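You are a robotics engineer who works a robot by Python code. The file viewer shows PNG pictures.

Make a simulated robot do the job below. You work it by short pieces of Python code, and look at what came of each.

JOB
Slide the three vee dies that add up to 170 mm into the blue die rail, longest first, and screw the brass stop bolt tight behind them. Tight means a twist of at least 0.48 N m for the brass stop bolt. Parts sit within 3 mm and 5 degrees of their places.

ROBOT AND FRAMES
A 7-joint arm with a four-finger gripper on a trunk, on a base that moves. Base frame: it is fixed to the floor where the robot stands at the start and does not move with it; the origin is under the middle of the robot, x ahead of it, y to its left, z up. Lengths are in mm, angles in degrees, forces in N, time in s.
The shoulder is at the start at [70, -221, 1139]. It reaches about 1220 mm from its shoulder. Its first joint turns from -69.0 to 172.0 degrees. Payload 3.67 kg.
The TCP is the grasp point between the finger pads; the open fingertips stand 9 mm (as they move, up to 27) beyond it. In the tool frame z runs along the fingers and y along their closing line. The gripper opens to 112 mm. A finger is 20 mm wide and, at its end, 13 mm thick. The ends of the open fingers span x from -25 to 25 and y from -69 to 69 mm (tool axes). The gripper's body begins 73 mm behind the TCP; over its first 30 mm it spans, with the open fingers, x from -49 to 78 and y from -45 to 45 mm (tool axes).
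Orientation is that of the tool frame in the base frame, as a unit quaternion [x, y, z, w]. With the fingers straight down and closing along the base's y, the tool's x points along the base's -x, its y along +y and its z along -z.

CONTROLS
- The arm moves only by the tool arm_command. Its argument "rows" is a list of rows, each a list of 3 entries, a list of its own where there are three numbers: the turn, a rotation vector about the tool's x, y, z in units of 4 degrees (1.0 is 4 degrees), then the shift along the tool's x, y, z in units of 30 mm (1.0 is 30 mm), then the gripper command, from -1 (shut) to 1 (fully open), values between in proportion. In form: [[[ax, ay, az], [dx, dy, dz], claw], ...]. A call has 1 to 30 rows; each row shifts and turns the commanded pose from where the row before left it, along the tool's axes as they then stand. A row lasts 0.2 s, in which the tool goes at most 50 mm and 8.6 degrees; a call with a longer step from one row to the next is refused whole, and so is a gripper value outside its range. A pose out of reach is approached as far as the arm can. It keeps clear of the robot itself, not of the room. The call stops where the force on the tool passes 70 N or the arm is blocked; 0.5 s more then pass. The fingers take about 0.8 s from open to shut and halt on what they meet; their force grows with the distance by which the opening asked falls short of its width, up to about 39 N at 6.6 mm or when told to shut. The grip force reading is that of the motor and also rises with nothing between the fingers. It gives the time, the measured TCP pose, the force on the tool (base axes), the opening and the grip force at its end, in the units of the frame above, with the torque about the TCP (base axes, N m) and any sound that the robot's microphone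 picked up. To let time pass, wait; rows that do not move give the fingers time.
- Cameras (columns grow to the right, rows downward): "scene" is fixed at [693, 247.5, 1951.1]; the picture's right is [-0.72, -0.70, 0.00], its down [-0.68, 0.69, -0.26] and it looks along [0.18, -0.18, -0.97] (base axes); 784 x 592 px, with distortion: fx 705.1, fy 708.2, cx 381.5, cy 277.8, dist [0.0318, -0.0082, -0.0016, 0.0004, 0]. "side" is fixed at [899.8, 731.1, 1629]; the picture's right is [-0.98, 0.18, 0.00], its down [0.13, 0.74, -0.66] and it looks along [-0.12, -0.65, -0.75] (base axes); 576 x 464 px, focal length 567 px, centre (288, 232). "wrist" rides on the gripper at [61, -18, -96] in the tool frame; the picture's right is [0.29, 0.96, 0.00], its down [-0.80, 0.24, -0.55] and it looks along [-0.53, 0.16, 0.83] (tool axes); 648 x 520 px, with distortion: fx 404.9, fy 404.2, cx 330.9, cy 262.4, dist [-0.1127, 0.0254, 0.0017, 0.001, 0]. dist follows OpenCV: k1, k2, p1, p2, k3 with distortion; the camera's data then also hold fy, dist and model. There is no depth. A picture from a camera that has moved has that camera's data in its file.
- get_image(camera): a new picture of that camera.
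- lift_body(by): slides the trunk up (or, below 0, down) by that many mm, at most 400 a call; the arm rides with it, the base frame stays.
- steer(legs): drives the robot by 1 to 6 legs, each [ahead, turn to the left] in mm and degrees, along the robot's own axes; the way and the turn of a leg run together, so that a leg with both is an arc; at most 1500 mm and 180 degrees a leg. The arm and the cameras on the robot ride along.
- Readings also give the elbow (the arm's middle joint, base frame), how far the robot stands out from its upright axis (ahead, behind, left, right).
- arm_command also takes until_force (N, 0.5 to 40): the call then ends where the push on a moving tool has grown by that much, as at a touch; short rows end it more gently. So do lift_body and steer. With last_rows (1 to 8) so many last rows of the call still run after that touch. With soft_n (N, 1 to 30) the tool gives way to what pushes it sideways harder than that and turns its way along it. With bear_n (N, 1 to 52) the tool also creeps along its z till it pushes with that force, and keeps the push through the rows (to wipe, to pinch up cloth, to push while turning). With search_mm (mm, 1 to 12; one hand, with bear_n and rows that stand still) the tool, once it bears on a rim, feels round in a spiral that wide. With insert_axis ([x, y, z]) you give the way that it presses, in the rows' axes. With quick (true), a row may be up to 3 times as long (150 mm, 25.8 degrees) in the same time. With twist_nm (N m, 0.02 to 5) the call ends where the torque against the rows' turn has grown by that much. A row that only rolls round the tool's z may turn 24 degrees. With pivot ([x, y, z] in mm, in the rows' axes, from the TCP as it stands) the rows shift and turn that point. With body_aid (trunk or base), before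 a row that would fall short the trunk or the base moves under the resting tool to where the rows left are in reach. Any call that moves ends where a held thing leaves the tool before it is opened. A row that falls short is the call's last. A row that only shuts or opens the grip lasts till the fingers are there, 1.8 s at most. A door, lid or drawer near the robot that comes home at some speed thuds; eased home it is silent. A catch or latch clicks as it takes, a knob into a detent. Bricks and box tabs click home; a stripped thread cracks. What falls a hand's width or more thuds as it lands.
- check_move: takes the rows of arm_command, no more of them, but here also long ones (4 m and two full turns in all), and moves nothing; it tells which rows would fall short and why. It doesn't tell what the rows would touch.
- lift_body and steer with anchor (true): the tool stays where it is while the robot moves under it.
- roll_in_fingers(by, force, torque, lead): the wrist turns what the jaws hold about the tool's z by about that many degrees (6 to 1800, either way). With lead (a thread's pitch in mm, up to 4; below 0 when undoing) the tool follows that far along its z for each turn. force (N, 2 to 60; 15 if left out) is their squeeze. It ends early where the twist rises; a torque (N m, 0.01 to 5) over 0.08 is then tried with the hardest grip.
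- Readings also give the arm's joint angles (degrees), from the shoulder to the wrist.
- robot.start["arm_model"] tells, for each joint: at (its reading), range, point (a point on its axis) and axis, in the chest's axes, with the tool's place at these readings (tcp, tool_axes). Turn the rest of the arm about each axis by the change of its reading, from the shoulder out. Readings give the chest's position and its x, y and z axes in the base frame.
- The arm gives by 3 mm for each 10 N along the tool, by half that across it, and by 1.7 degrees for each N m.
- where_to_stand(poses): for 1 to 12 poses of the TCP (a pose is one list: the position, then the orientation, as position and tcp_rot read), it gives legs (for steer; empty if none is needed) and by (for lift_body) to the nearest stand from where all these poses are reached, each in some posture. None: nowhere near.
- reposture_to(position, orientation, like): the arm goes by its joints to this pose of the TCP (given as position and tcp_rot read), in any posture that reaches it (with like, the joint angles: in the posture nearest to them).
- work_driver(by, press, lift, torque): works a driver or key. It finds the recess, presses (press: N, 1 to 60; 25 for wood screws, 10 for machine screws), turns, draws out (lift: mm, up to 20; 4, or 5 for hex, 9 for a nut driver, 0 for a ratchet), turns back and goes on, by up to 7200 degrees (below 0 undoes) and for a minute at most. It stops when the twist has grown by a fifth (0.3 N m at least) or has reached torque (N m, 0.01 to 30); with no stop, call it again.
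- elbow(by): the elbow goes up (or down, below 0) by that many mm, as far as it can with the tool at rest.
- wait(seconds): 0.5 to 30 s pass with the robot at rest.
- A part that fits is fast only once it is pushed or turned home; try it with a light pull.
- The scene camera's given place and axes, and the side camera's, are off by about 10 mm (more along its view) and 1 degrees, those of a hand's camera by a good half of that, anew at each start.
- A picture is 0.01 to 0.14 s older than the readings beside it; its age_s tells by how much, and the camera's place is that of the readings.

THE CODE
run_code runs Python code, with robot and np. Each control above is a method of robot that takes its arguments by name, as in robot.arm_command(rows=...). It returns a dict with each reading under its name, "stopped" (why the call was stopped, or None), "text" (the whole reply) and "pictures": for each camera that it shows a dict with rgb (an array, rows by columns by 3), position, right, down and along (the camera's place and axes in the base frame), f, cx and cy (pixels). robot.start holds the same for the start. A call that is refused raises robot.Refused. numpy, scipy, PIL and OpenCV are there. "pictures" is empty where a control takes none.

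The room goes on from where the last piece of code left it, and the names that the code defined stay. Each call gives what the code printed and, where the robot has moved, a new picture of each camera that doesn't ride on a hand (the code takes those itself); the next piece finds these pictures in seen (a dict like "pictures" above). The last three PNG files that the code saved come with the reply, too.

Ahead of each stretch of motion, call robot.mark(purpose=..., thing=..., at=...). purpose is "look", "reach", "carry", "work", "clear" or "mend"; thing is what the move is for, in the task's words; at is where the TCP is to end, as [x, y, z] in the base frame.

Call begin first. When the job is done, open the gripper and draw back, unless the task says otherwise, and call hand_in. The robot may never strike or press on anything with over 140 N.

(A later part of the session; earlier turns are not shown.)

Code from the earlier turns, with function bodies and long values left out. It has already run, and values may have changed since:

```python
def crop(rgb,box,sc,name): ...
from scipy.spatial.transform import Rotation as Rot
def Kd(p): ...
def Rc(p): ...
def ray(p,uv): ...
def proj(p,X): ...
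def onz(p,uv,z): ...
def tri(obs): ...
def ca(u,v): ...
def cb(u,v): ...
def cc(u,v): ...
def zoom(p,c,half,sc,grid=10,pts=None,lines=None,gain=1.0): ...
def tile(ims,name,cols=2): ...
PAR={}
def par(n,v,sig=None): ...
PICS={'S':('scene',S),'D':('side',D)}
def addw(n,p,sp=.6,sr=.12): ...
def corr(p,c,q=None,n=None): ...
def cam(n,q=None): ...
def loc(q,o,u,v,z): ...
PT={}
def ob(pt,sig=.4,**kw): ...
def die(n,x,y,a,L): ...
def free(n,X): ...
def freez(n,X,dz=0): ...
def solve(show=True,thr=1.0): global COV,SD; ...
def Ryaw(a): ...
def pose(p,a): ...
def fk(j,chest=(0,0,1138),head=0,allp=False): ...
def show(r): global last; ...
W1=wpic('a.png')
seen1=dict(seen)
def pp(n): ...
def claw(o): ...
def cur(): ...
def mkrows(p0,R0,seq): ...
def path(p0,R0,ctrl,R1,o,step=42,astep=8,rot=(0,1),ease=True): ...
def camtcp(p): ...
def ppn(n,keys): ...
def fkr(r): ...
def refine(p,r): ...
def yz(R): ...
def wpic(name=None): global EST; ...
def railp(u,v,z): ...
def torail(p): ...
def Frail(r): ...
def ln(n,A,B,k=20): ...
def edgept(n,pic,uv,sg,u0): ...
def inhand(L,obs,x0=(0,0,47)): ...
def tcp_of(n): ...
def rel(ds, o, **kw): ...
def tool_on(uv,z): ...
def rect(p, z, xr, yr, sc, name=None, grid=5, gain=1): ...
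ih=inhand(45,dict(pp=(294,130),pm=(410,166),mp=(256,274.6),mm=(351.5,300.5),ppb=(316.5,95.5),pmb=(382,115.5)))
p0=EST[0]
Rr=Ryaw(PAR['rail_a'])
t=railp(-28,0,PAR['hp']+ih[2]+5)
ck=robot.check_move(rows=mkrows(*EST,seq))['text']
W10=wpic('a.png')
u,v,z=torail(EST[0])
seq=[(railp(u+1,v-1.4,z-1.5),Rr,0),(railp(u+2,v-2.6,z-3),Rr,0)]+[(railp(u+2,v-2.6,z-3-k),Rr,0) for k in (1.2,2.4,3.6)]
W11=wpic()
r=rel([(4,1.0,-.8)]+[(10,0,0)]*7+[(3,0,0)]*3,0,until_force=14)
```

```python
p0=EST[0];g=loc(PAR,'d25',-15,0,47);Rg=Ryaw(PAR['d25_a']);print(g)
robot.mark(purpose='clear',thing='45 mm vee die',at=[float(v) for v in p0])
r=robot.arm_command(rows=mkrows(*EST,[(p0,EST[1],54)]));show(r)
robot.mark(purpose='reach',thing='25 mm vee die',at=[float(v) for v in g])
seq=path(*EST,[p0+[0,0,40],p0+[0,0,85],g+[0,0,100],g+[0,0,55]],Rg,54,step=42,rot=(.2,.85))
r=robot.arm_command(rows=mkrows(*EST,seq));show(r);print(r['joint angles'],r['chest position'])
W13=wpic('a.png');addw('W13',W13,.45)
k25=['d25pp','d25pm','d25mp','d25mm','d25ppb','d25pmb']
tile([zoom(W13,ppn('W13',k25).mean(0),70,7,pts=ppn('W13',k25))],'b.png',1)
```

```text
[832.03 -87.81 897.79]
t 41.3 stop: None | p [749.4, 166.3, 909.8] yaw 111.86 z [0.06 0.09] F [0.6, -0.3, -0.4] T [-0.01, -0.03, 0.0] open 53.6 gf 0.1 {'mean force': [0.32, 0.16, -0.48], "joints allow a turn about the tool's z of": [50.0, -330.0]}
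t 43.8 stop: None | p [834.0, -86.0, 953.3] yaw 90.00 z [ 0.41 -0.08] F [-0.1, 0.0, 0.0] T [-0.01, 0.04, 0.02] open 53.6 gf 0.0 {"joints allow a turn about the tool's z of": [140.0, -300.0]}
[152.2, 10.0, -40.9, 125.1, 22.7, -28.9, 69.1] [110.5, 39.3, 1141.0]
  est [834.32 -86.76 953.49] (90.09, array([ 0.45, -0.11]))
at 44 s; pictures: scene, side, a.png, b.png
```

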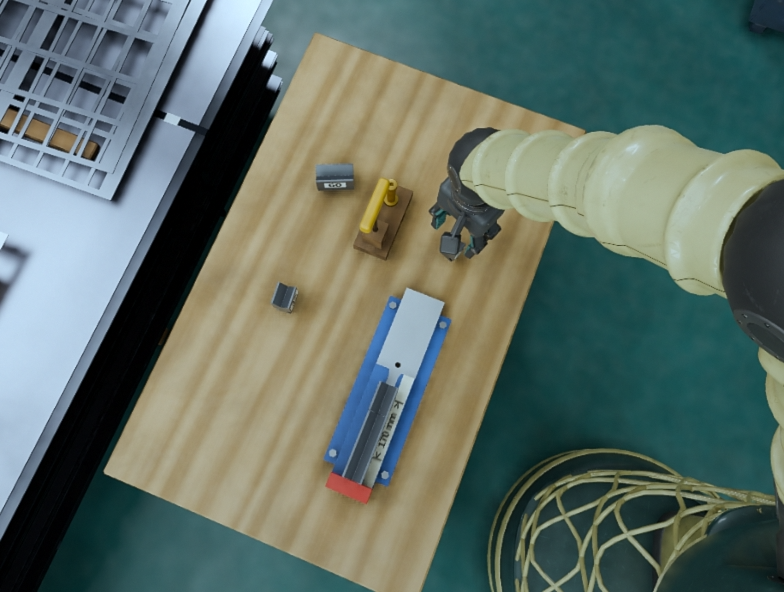

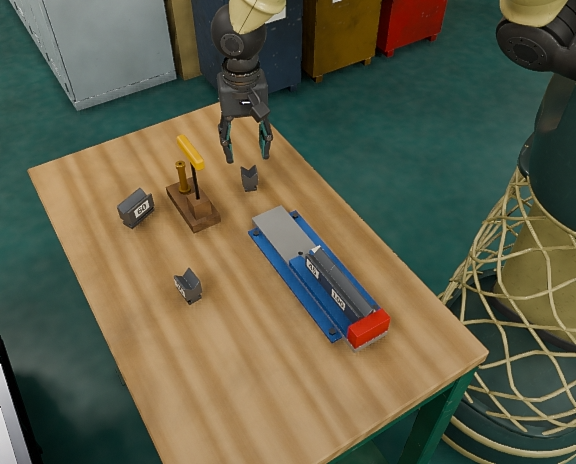

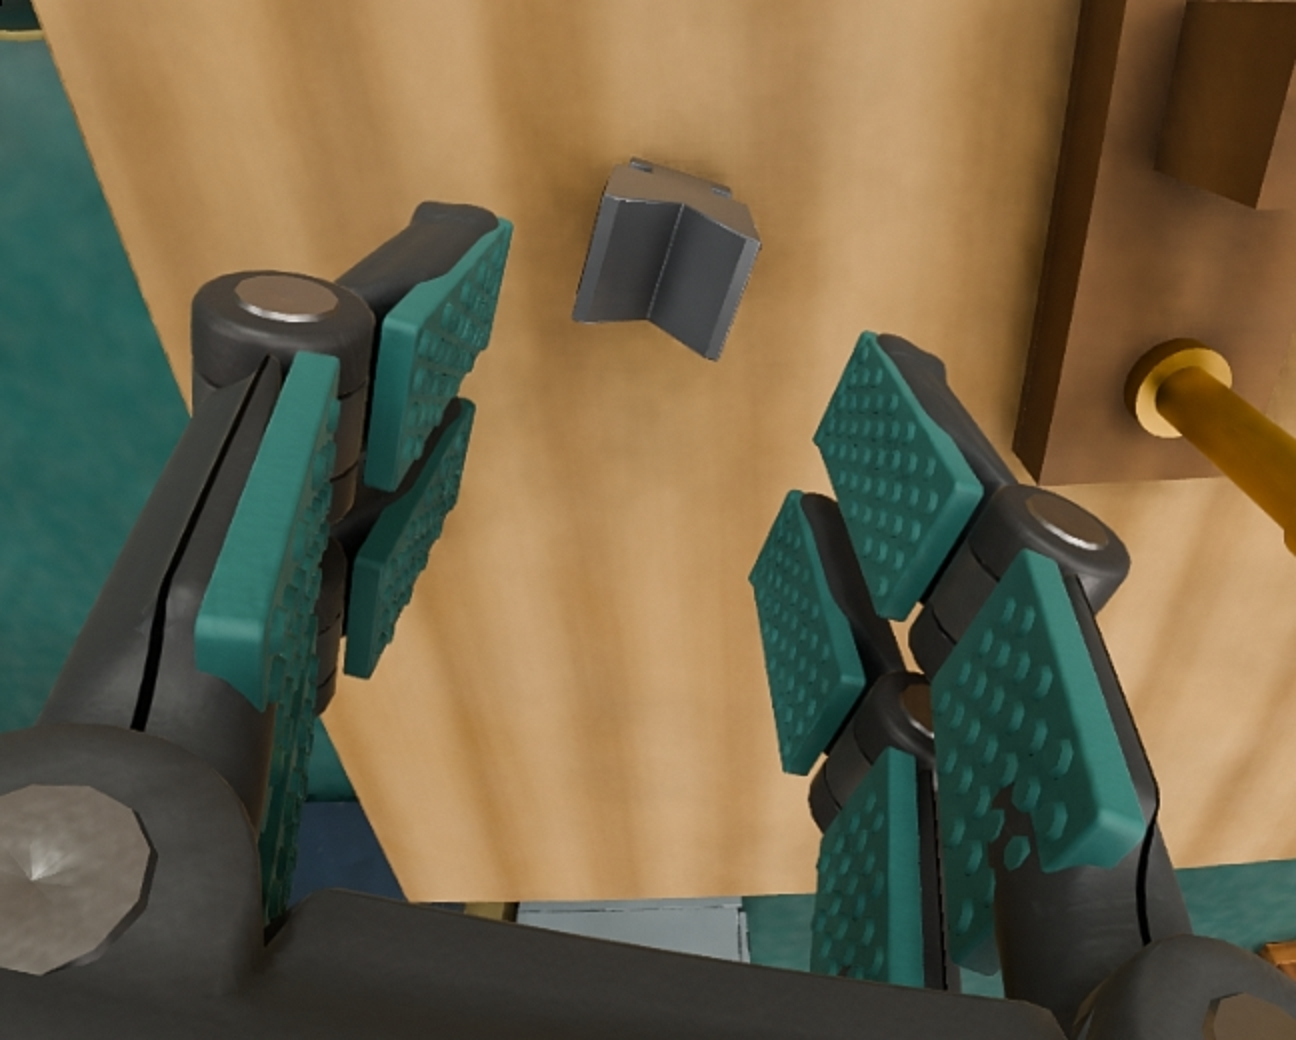

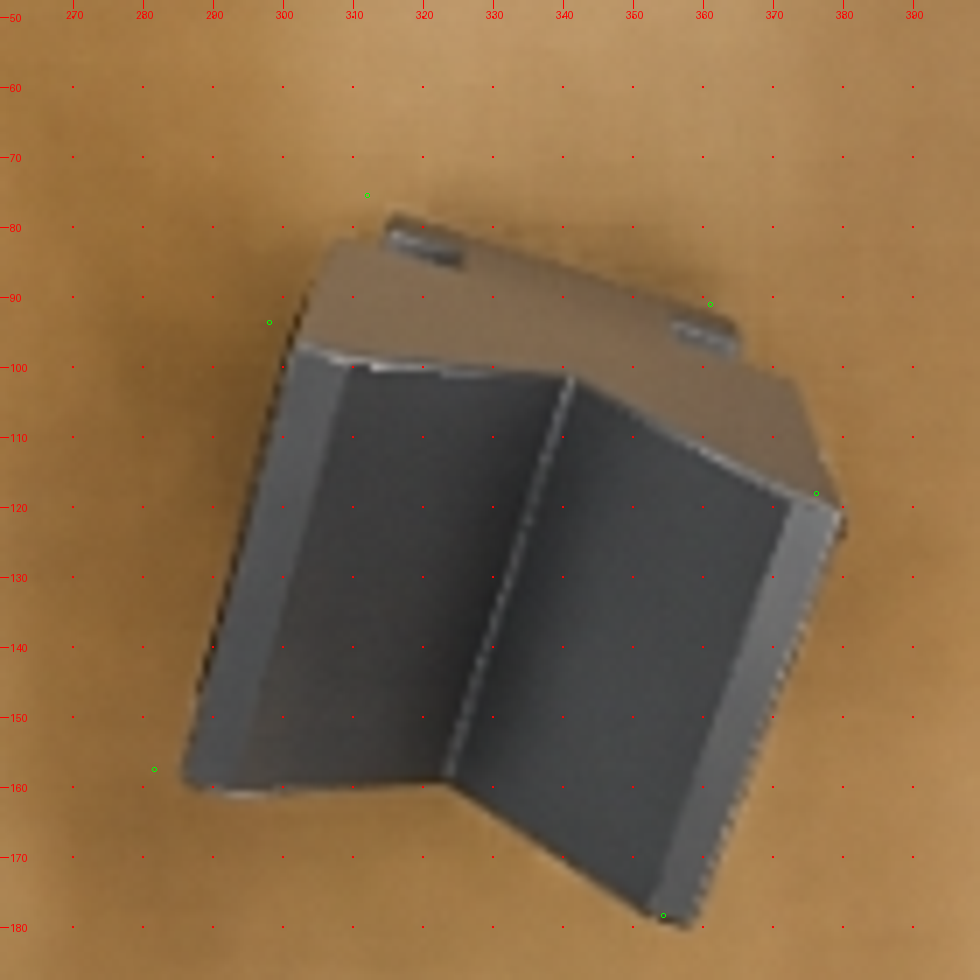

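```python
seen13=dict(seen)
for k,v in dict(d25pp=(301.4,96.8),d25pm=(380.2,121),d25mp=(285.3,159.6),d25mm=(358.2,180.8),d25ppb=(315.3,77.6),d25pmb=(364.6,93)).items(): ob(k,W13=v,sig=.6)
solve(False)
T,R=tcp_of('W13');print(T,yz(R))
g=loc(PAR,'d25',-15.3,0,46.5);Rg=Ryaw(PAR['d25_a']);print(g,PAR['d25_a'],PAR['zt'])
E=(T,Rot.from_matrix(R))
seq=path(*E,[g+[0,0,30],g],Rg,54,step=22)+[(g,Rg,0)]
r=robot.arm_command(rows=mkrows(*E,seq));show(r)
W14=wpic('a.png')
tile([zoom(W14,(340,175),90,5.5)],'b.png',1)
```

```text
rms px 0.29
   d25pp D [ 0.97 -0.75]
   fa T [-0.37 -0.99]
   fd2 T [ 0.82 -1.15]
   lipAb W4 [ 0.21 -1.07]
[833.6  -86.47 953.23] (90.09, array([ 0.32, -0.05]))
[832.55 -88.3  897.47] 90.30152391256581 850.9742071172462
t 45.5 stop: None | p [831.4, -89.4, 895.7] yaw 90.40 z [ 0.08 -0.24] F [0.6, -0.4, 0.4] T [0.0, 0.03, -0.05] open 29.9 gf 38.7 {"joints allow a turn about the tool's z of": [140.0, -310.0]}
  est [832.03 -89.37 895.7 ] (90.45, array([ 0.13, -0.22]))
at 46 s; pictures: scene, side, a.png, b.png
```

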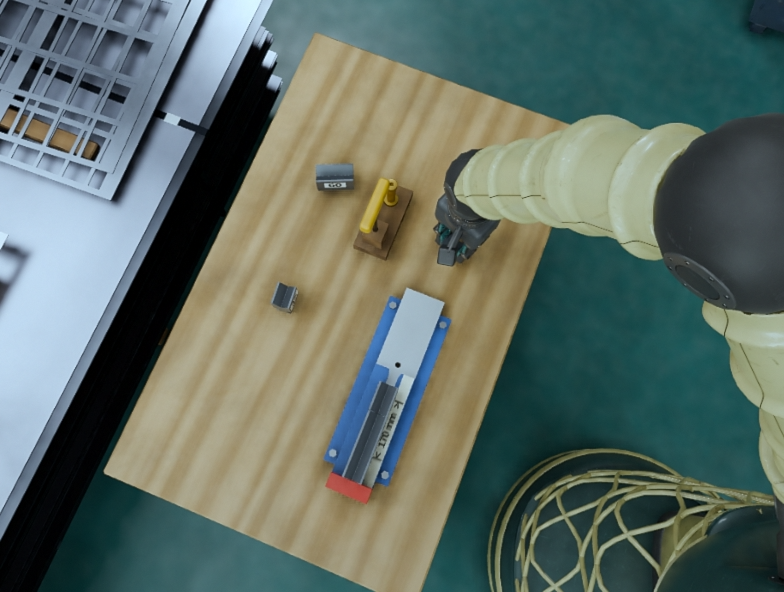

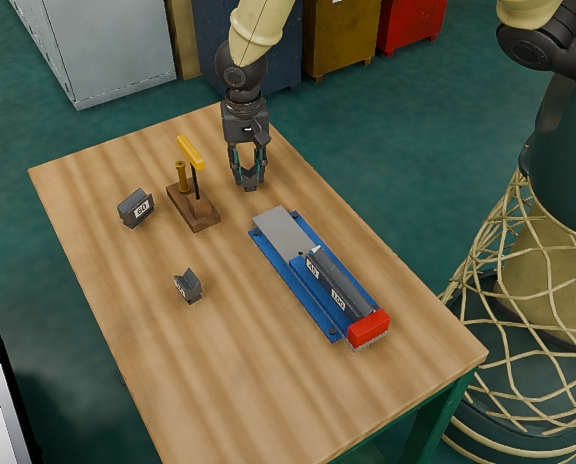

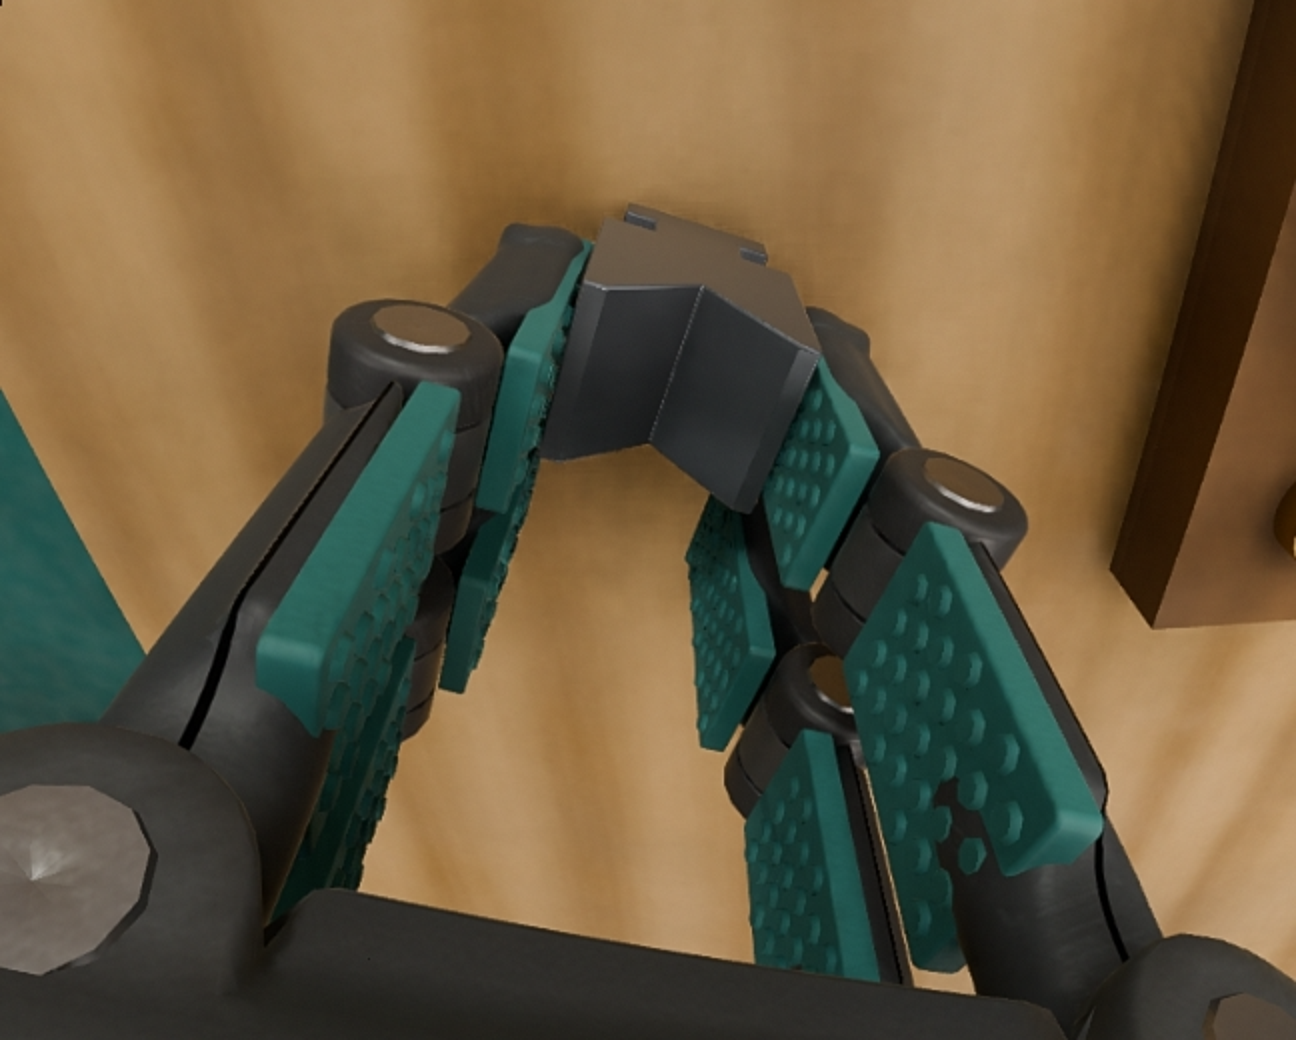

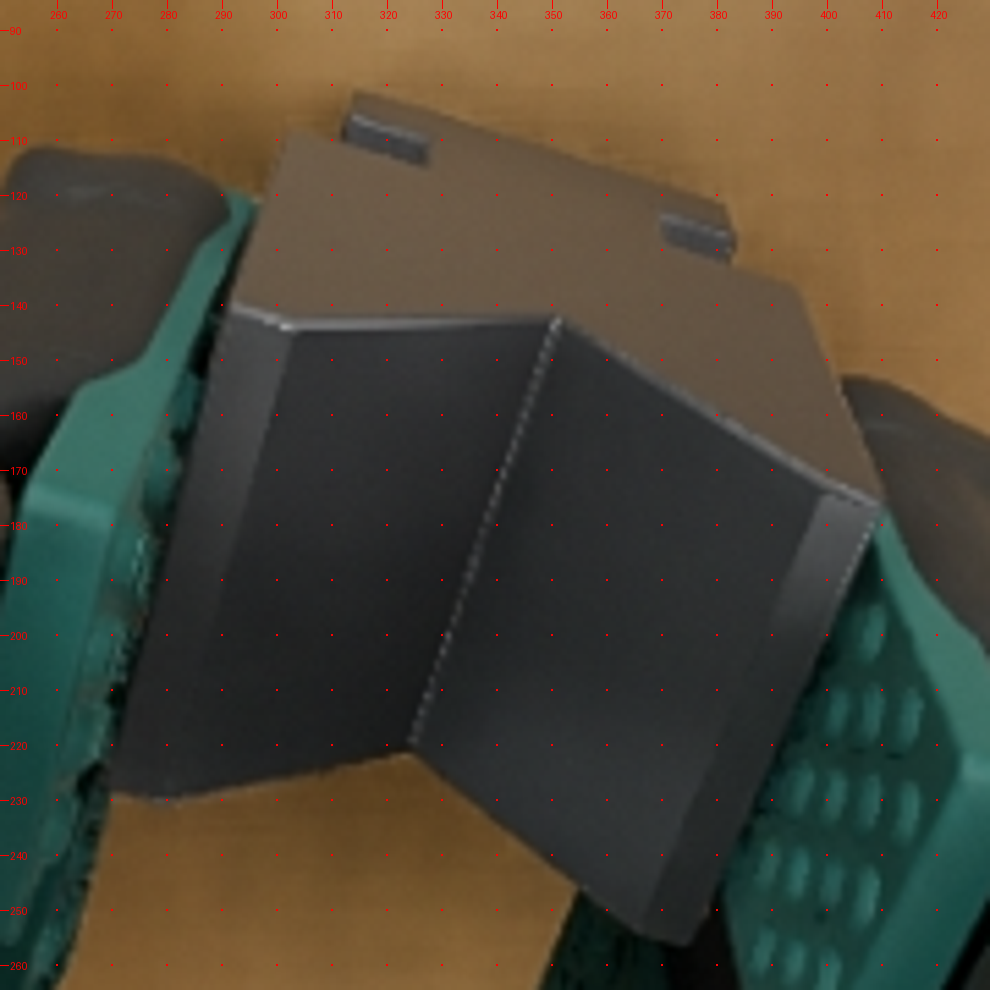

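```python
seen14=dict(seen)
ih=inhand(25,dict(pp=(291.2,140),pm=(409.8,177),mp=(269.2,228.2),mm=(375.2,257.5),ppb=(314,101),pmb=(381,121.8)))
p0=EST[0];Rr=Ryaw(PAR['rail_a']);t=railp(-28,0,PAR['hp']+ih[2]+5)
seq=path(*EST,[p0+[0,0,25],p0+[0,0,50],t+[0,0,38],t+[0,0,18],t],Rr,0,step=34,rot=(.15,.85))
robot.mark(purpose='carry',thing='25 mm vee die',at=[float(v) for v in t-[0,0,5]])
r=robot.arm_command(rows=mkrows(*EST,seq));show(r);print(r['joint angles'])
W15=wpic('a.png');print(torail(EST[0]))
rect(W15,torail(EST[0])[2]-PAR['hl'],(20,66),(-36,36),14,'b.png');
```

```text
in hand [15.86  0.   44.98  0.04  0.39 -0.04] res [ 0.67  0.37  0.17 -0.96 -0.34  0.82 -0.94 -0.41 -0.49 -0.26  0.9   0.52  0.04  0.39 -0.04]
t 48.5 stop: None | p [778.0, 95.4, 911.9] yaw 112.02 z [ 0.1  -0.06] F [-1.0, 0.1, -2.4] T [-0.07, 0.03, 0.01] open 29.9 gf 38.8 {"joints allow a turn about the tool's z of": [100.0, -320.0]}
[148.0, 1.8, -20.9, 128.2, 24.8, -22.8, 66.0]
  est [777.81  94.74 912.48] (112.0, array([0.09, 0.04]))
[-27.18  -0.12  61.51]
at 48 s; pictures: scene, side, a.png, b.png
```

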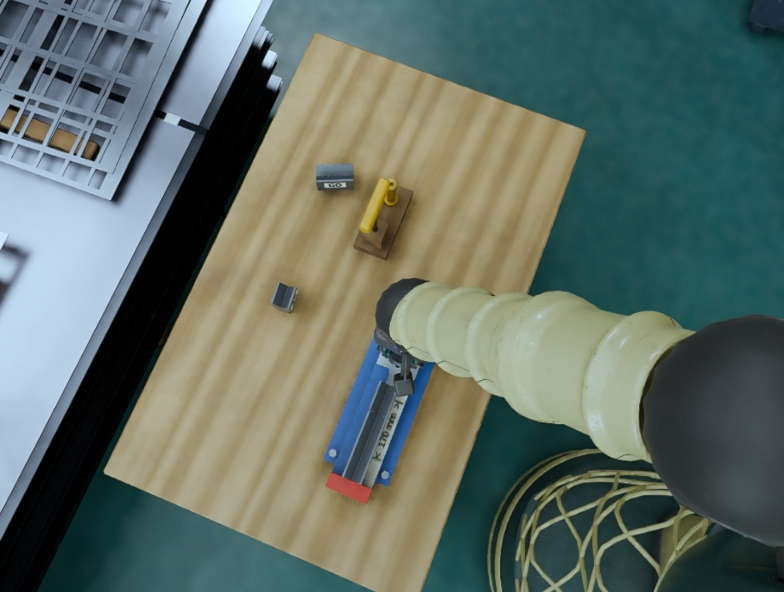

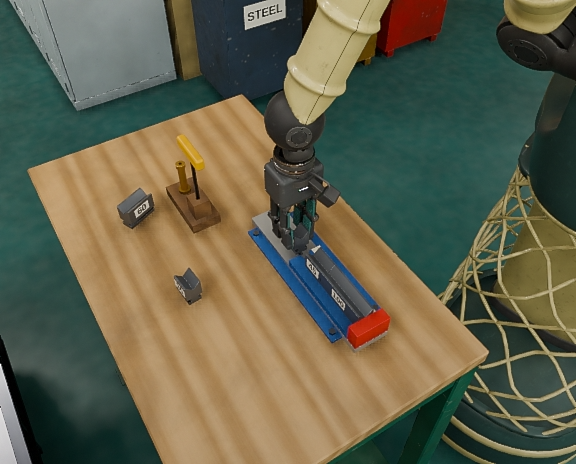

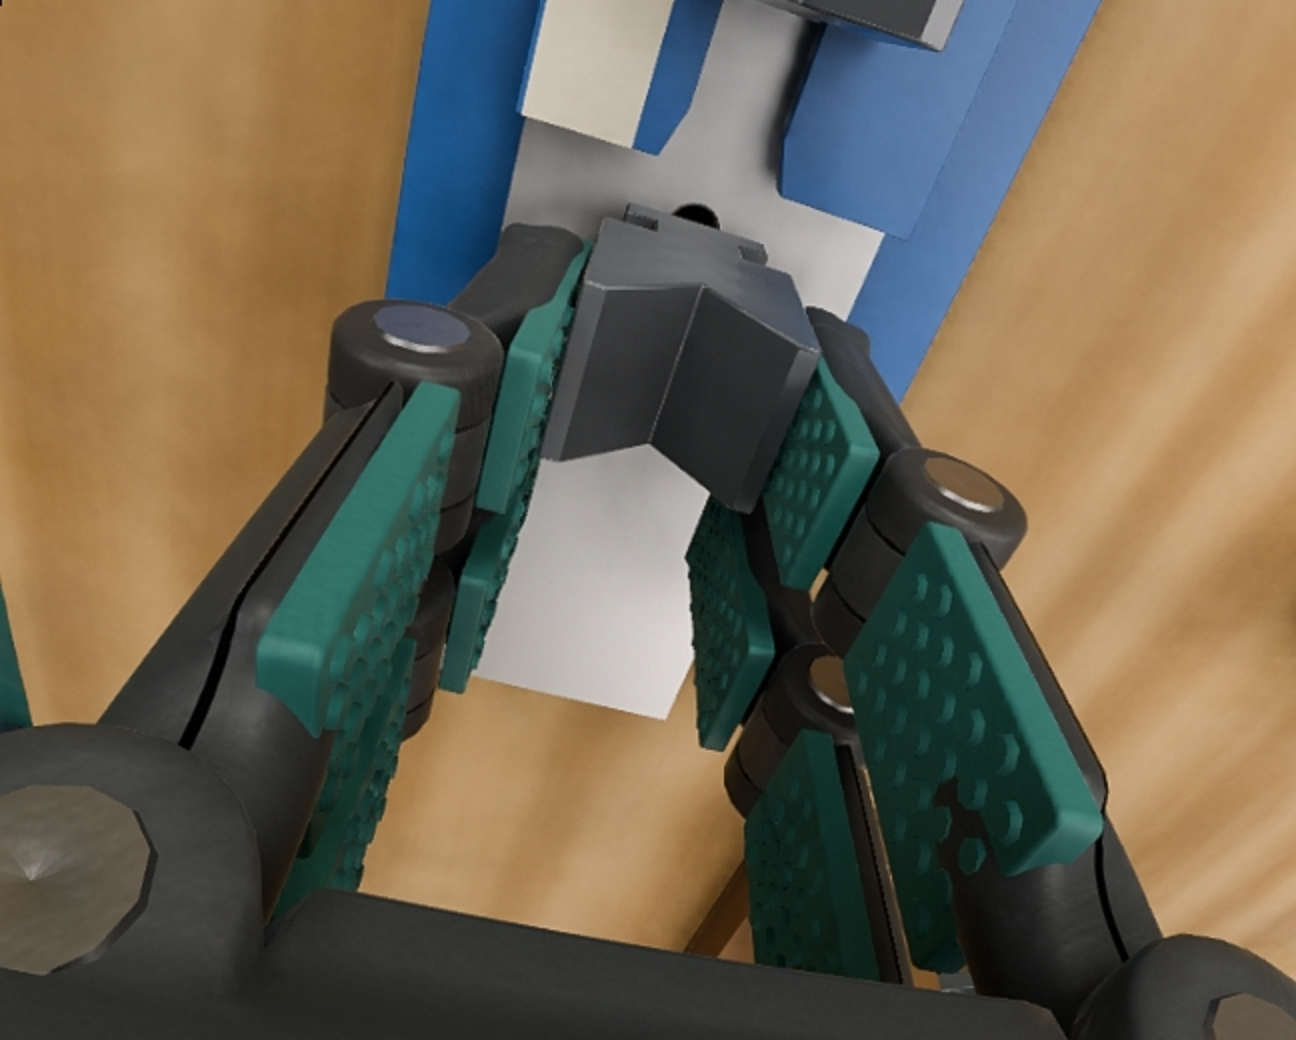

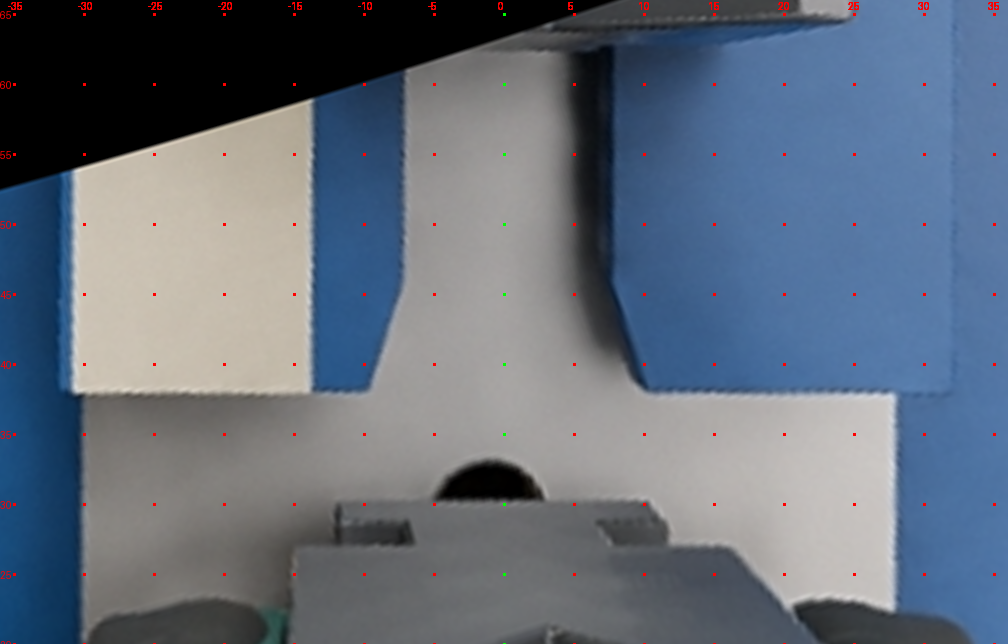

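```python
r=rel([(1,-.1,-1.6),(1,-.1,-1.6)]+[(0,0,-1.2)]*4,0,until_force=6)
wpic();print(torail(EST[0]))
assert r['stopped'] and abs(torail(EST[0])[2]-57)<1.6
robot.mark(purpose='work',thing='25 mm vee die',at=[float(v) for v in railp(7.5,0,57)])
r=rel([(4,0,-.7)]+[(8,0,0)]*3+[(3,0,0)]*4,0,until_force=14)
W16=wpic('a.png');print(torail(EST[0]),r['joint angles'])
```

```text
t 50.4 stop: stopped in row 6: the force on the tool changed by as much as was asked; the commanded pose now lies on the row's line, as far along as the tool got | p [777.4, 94.8, 906.5] yaw 112.02 z [ 0.1  -0.06] F [0.6, 0.2, -2.1] T [-0.03, -0.05, -0.01] open 29.9 gf 38.9 {"joints allow a turn about the tool's z of": [100.0, -320.0], 'stopped in row 6': "the force on the tool changed by as much as was asked; the commanded pose now lies on the row's line, as far along as the tool got"}
  Frail [-0.04 -0.63 -2.1 ]
  est [777.35  95.48 907.63] (111.99, array([0.06, 0.05]))
[-26.32   0.04  56.65]
t 53.0 stop: stopped in row 8: the force on the tool changed by as much as was asked; the commanded pose now lies on the row's line, as far along as the tool got | p [764.7, 126.9, 906.4] yaw 111.76 z [ 0.13 -0.22] F [2.4, -6.7, 1.3] T [-0.02, 0.01, -0.01] open 29.9 gf 38.7 {"joints allow a turn about the tool's z of": [80.0, -330.0], 'stopped in row 8': "the force on the tool changed by as much as was asked; the commanded pose now lies on the row's line, as far along as the tool got"}
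  Frail [-7.11  0.26  1.3 ]
  est [764.13 126.6  906.89] (111.93, array([ 0.06, -0.26]))
[ 7.49  0.72 55.91] [147.1, -1.1, -17.8, 128.1, 26.9, -22.8, 68.4]
at 53 s; pictures: scene, side, a.png
```

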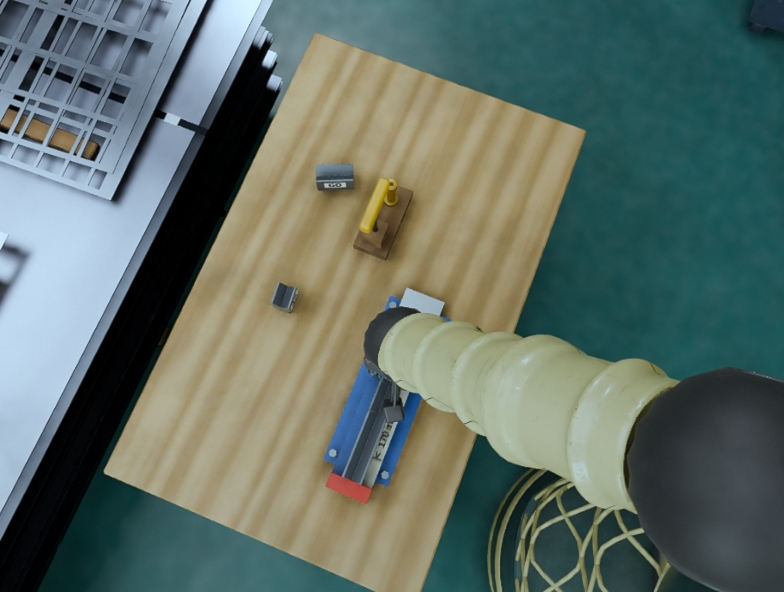

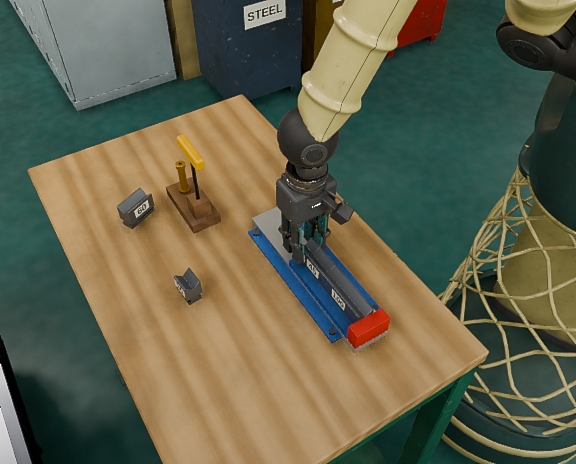

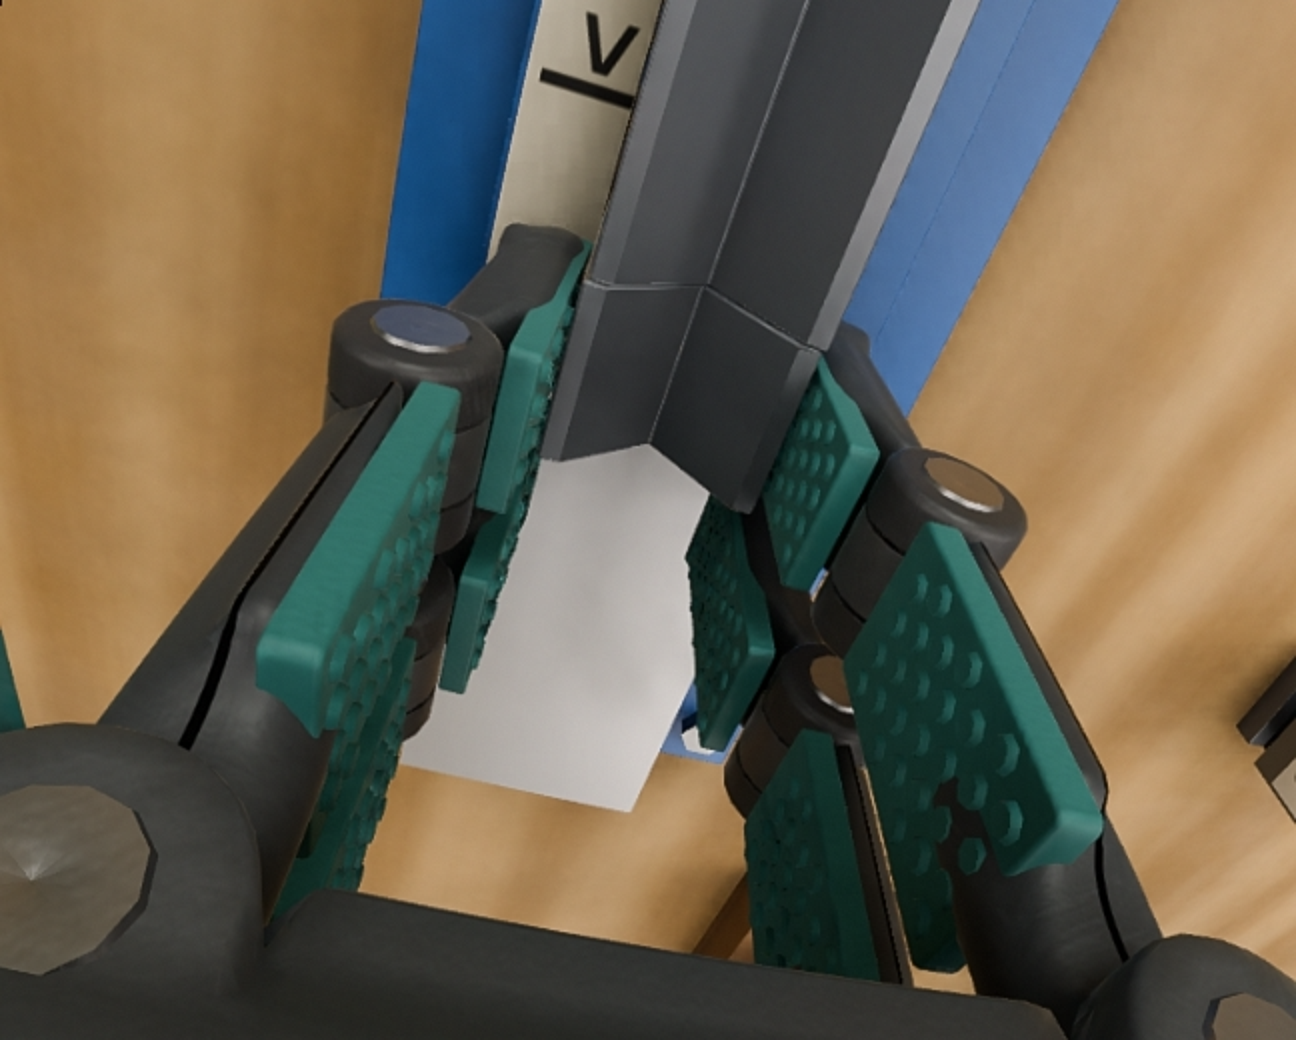

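```python
seen16=dict(seen)
B=PT['bolt'](PAR);KH=PT['keyhole'](PAR);print(B,KH,torail(B),torail(KH))
def circ(c,r,n=40): a=np.linspace(0,2*np.pi,n);return np.array(c)+np.c_[r*np.cos(a),r*np.sin(a),0*a]
def boxl(c,R,lo,hi):
    P=np.array([[x,y,z] for x in(lo[0],hi[0]) for y in(lo[1],hi[1]) for z in(lo[2],hi[2])],float)@np.array(R).T+c
    return [np.linspace(P[i],P[j],8) for i in range(8) for j in range(i+1,8) if bin(i^j).count('1')==1]
Rz=lambda a:Rot.from_euler('z',a,degrees=True).as_matrix()
def models(hz=(1005,1023),hl=41,hw=9,ha=111.8,hc=None):
    hc=KH[:2] if hc is None else hc
    M=[circ([*B[:2],B[2]],8.5),circ([*B[:2],B[2]-5],8.5),circ([*B[:2],875],7),circ([*B[:2],875],11),circ([*B[:2],871],11)]
    return M+boxl([*hc,0],Rz(ha),(-hl,-hw,hz[0]),(hl,hw,hz[1]))
M=models()
def ov(n,c,h,sc,M,pic=None,gain=1): return zoom(pic or PICS[n][1],c,h,sc,lines=[proj(cam(n),m) for m in M],gain=gain)
tile([ov('W1',(150,62),(75,62),5,M),ov('W13',(598,225),(50,62),5,M)],'a.png')
tile([ov('S',(380,205),38,9,M),ov('D',(188,165),38,9,M)],'b.png')
T,R=W14['tcp'],Rot.from_quat(W14['rot']).as_matrix()
G=boxl(T,R,(-49,-45,-103),(78,45,-73))
T,R=W16['tcp'],Rot.from_quat(W16['rot']).as_matrix()
G2=boxl(T,R,(-49,-45,-103),(78,45,-73))
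T,R=W1['tcp'],Rot.from_quat(W1['rot']).as_matrix()
G3=boxl(T,R,(-49,-45,-103),(78,45,-73))
tile([ov('D',(246,135),60,5,G,seen14['side'],1.6),ov('D',(308,215),60,5,G2,seen16['side'],1.6),ov('D',(245,55),60,5,G3,seen1['side'],1.6),ov('S',(372,255),60,5,G3,seen1['scene'],1.6)],'c.png')
```

```text
[957.93 -64.39 938.06] [933.79  -3.39 904.86] [-241.89 -108.12   87.08] [-176.28 -108.4    53.88]
at 53 s; pictures: a.png, b.png, c.png
```

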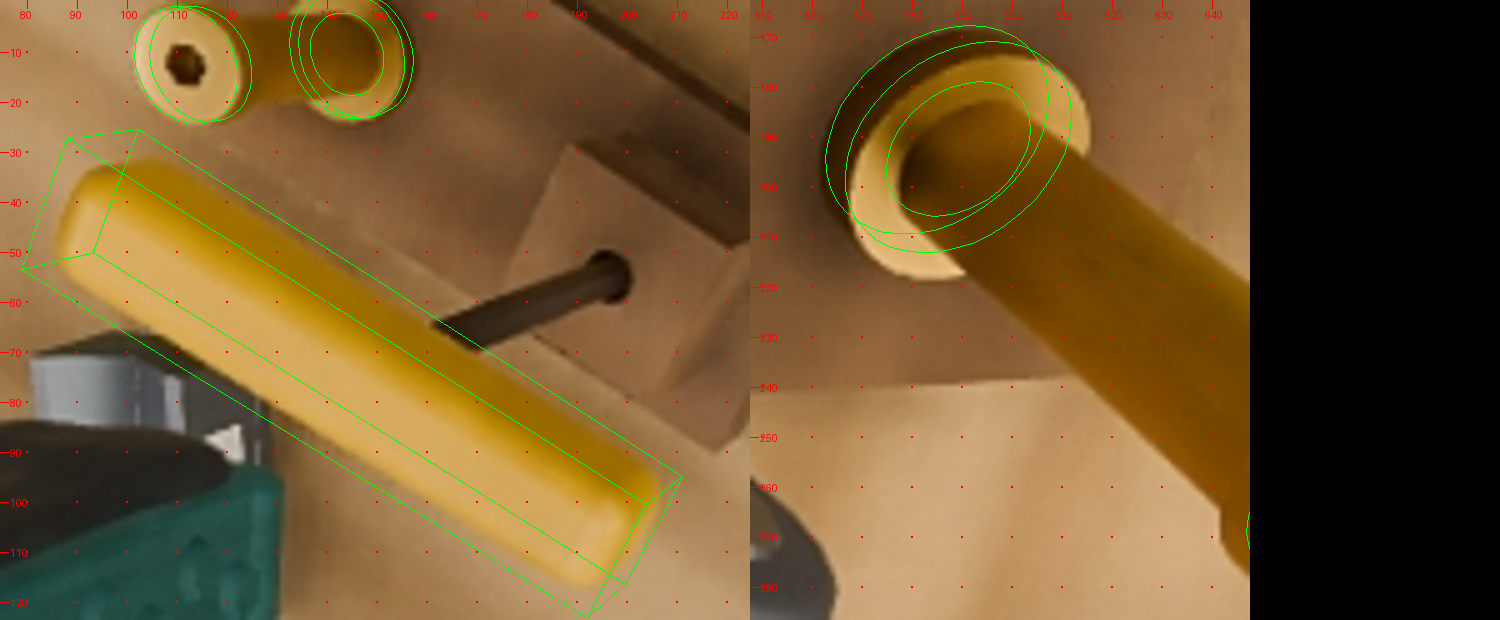

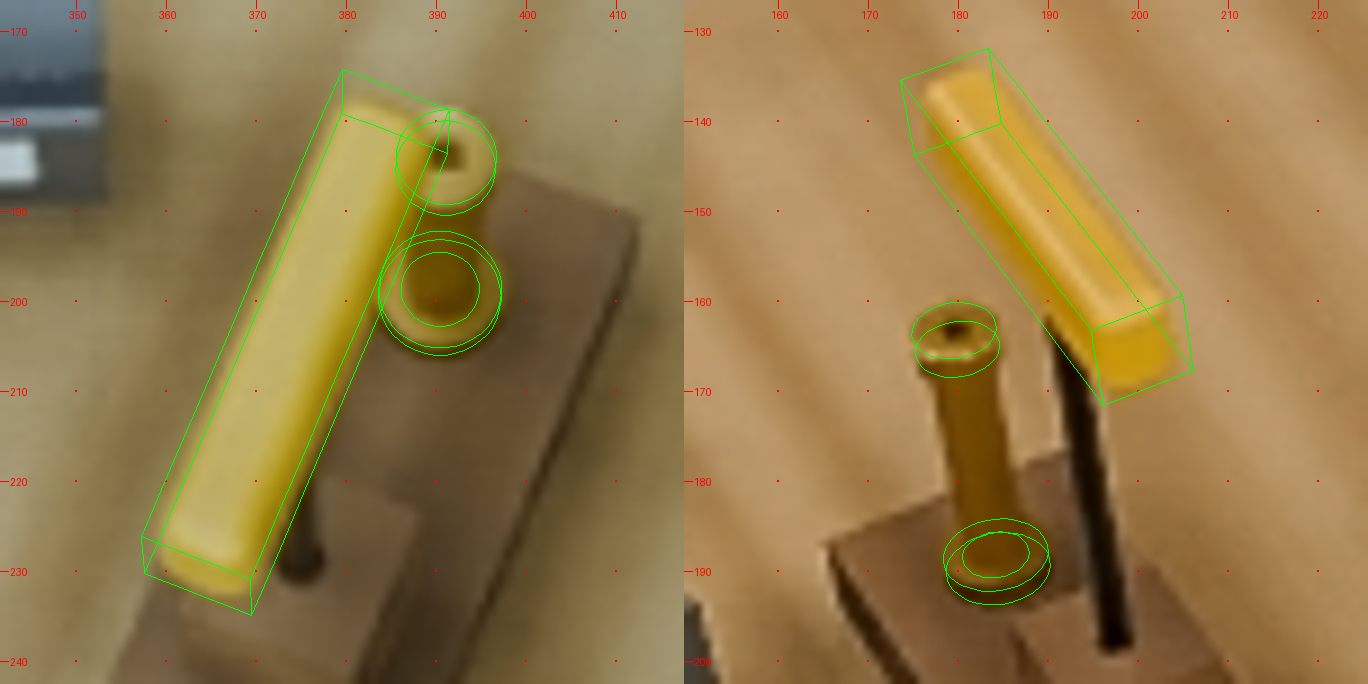

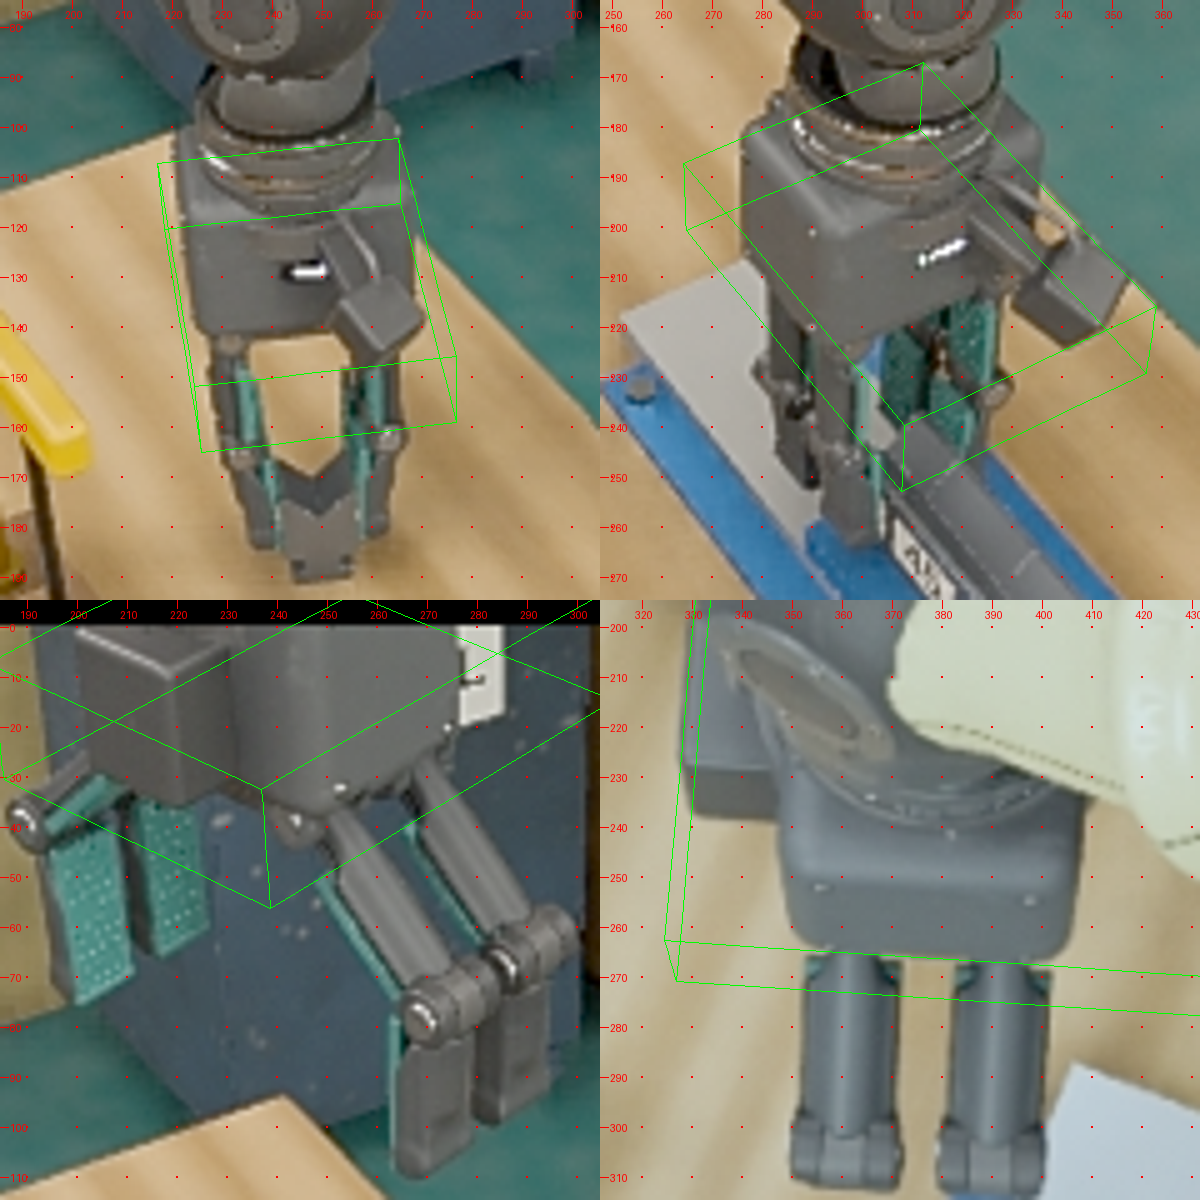

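```python
hp_=np.array([[x,y,z] for x in np.linspace(-40,40,21) for y in(-8,0,8) for z in(1005,1013,1021)])@Rz(111.8).T+[*KH[:2],0]
hp_=np.r_[hp_,[[*KH[:2],z] for z in range(905,1005,5)]]
bp_=np.vstack([circ([*B[:2],z],8.5,12) for z in (880,900,920,938)])
BOX=[((-26,-46,-73),(26,46,27)),((-28,-45,-170),(28,45,-73)),((-49,-25,-140),(0,25,-73)),((0,-40,-140),(80,2,-80))]
def clear(p,R,pts,boxes=BOX):
    X=R.inv().apply(pts-p)
    return [round(float(np.linalg.norm(np.maximum(0,np.maximum(np.array(lo)-X,X-np.array(hi))),axis=1).min()),1) for lo,hi in boxes]
p0=EST[0];ub,vb_,_=torail(B)
hov=railp(ub-20,vb_,985-PAR['zt'])
seq=path(*EST,[p0+[0,0,40],p0+[0,0,85],railp(ub-50,0,150),hov],Rr,42,step=42)
for p,R,o in seq: print(torail(p),clear(p,R,hp_),clear(p,R,bp_)[0])
print(robot.check_move(rows=mkrows(*EST,seq))['text'])
```

```text
[ 7.49  0.72 76.79] [130.4, 129.0, 121.8, 174.9] 223.5
[  7.48   0.72 118.54] [130.2, 130.7, 123.7, 177.2] 223.6
[-28.09   0.64 136.08] [99.0, 105.6, 104.1, 153.9] 190.8
[-69.48   0.54 141.45] [68.5, 81.4, 89.8, 130.1] 153.2
[-111.14    0.44  144.24] [54.8, 73.1, 89.3, 115.5] 117.6
[-152.86    0.19  145.76] [54.6, 73.9, 89.9, 113.2] 86.3
[-194.35   -3.99  146.45] [50.4, 71.3, 86.8, 110.0] 62.8
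[-233.67  -17.43  145.79] [36.9, 61.8, 77.7, 98.3] 48.2
[-261.6   -47.25  142.49] [20.6, 49.3, 70.0, 73.2] 29.2
[-266.05  -87.9   136.97] [23.8, 45.5, 63.8, 48.1] 22.9
[-261.89 -108.12  134.03] [19.6, 41.0, 58.7, 44.0] 20.0
every row is in reach
at 53 s; pictures: scene, side
```

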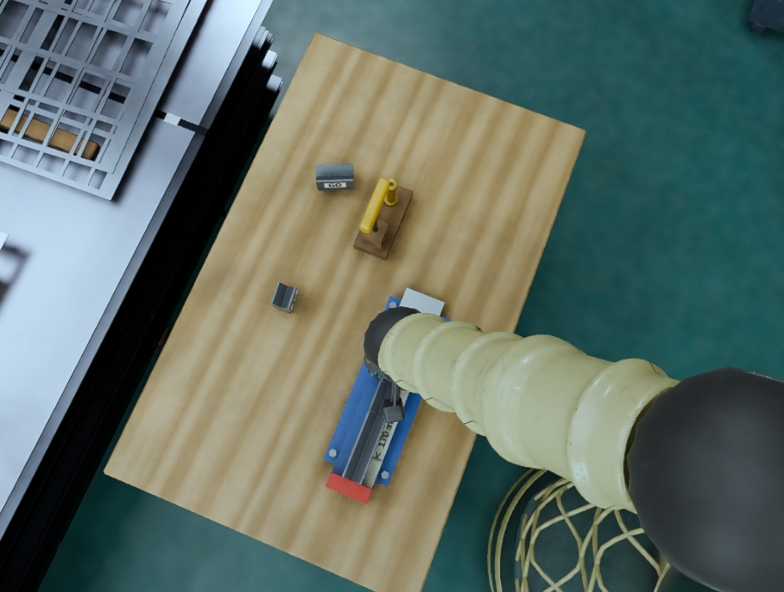

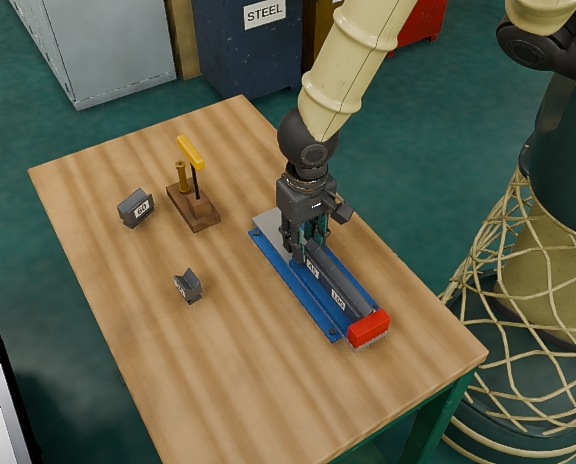

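```python
robot.mark(purpose='clear',thing='25 mm vee die',at=[float(v) for v in p0])
r=robot.arm_command(rows=mkrows(*EST,[(p0,EST[1],44)]));show(r)
hov=railp(ub-24,vb_,985-PAR['zt'])
robot.mark(purpose='reach',thing='brass stop bolt',at=[float(B[0]),float(B[1]),953.])
seq=path(*EST,[p0+[0,0,40],p0+[0,0,85],railp(ub-70,0,150),hov],Rr,44,step=38)
print(min(min(clear(p,R,hp_)) for p,R,o in seq))
r=robot.arm_command(rows=mkrows(*EST,seq));show(r);print(r['joint angles'])
W17=wpic('a.png');addw('W17',W17,.45);print(torail(EST[0]))
```

```text
t 54.4 stop: None | p [765.0, 126.7, 906.1] yaw 111.76 z [-0.03 -0.25] F [0.5, 0.1, -0.3] T [0.0, -0.03, -0.01] open 44.3 gf 0.0 {'mean force': [0.47, -0.42, -0.13], "joints allow a turn about the tool's z of": [80.0, -330.0]}
23.6
t 57.6 stop: None | p [966.6, -88.1, 981.2] yaw 111.86 z [-0.28  0.19] F [1.1, -0.2, -0.6] T [-0.01, 0.01, -0.01] open 44.3 gf 0.1 {"joints allow a turn about the tool's z of": [150.0, -280.0]}
[148.0, 16.0, -39.1, 105.7, 13.6, -40.9, 56.7]
  est [966.55 -88.74 981.85] (111.85, array([-0.19,  0.15]))
[-267.69 -107.06  130.88]
at 58 s; pictures: scene, side, a.png
```

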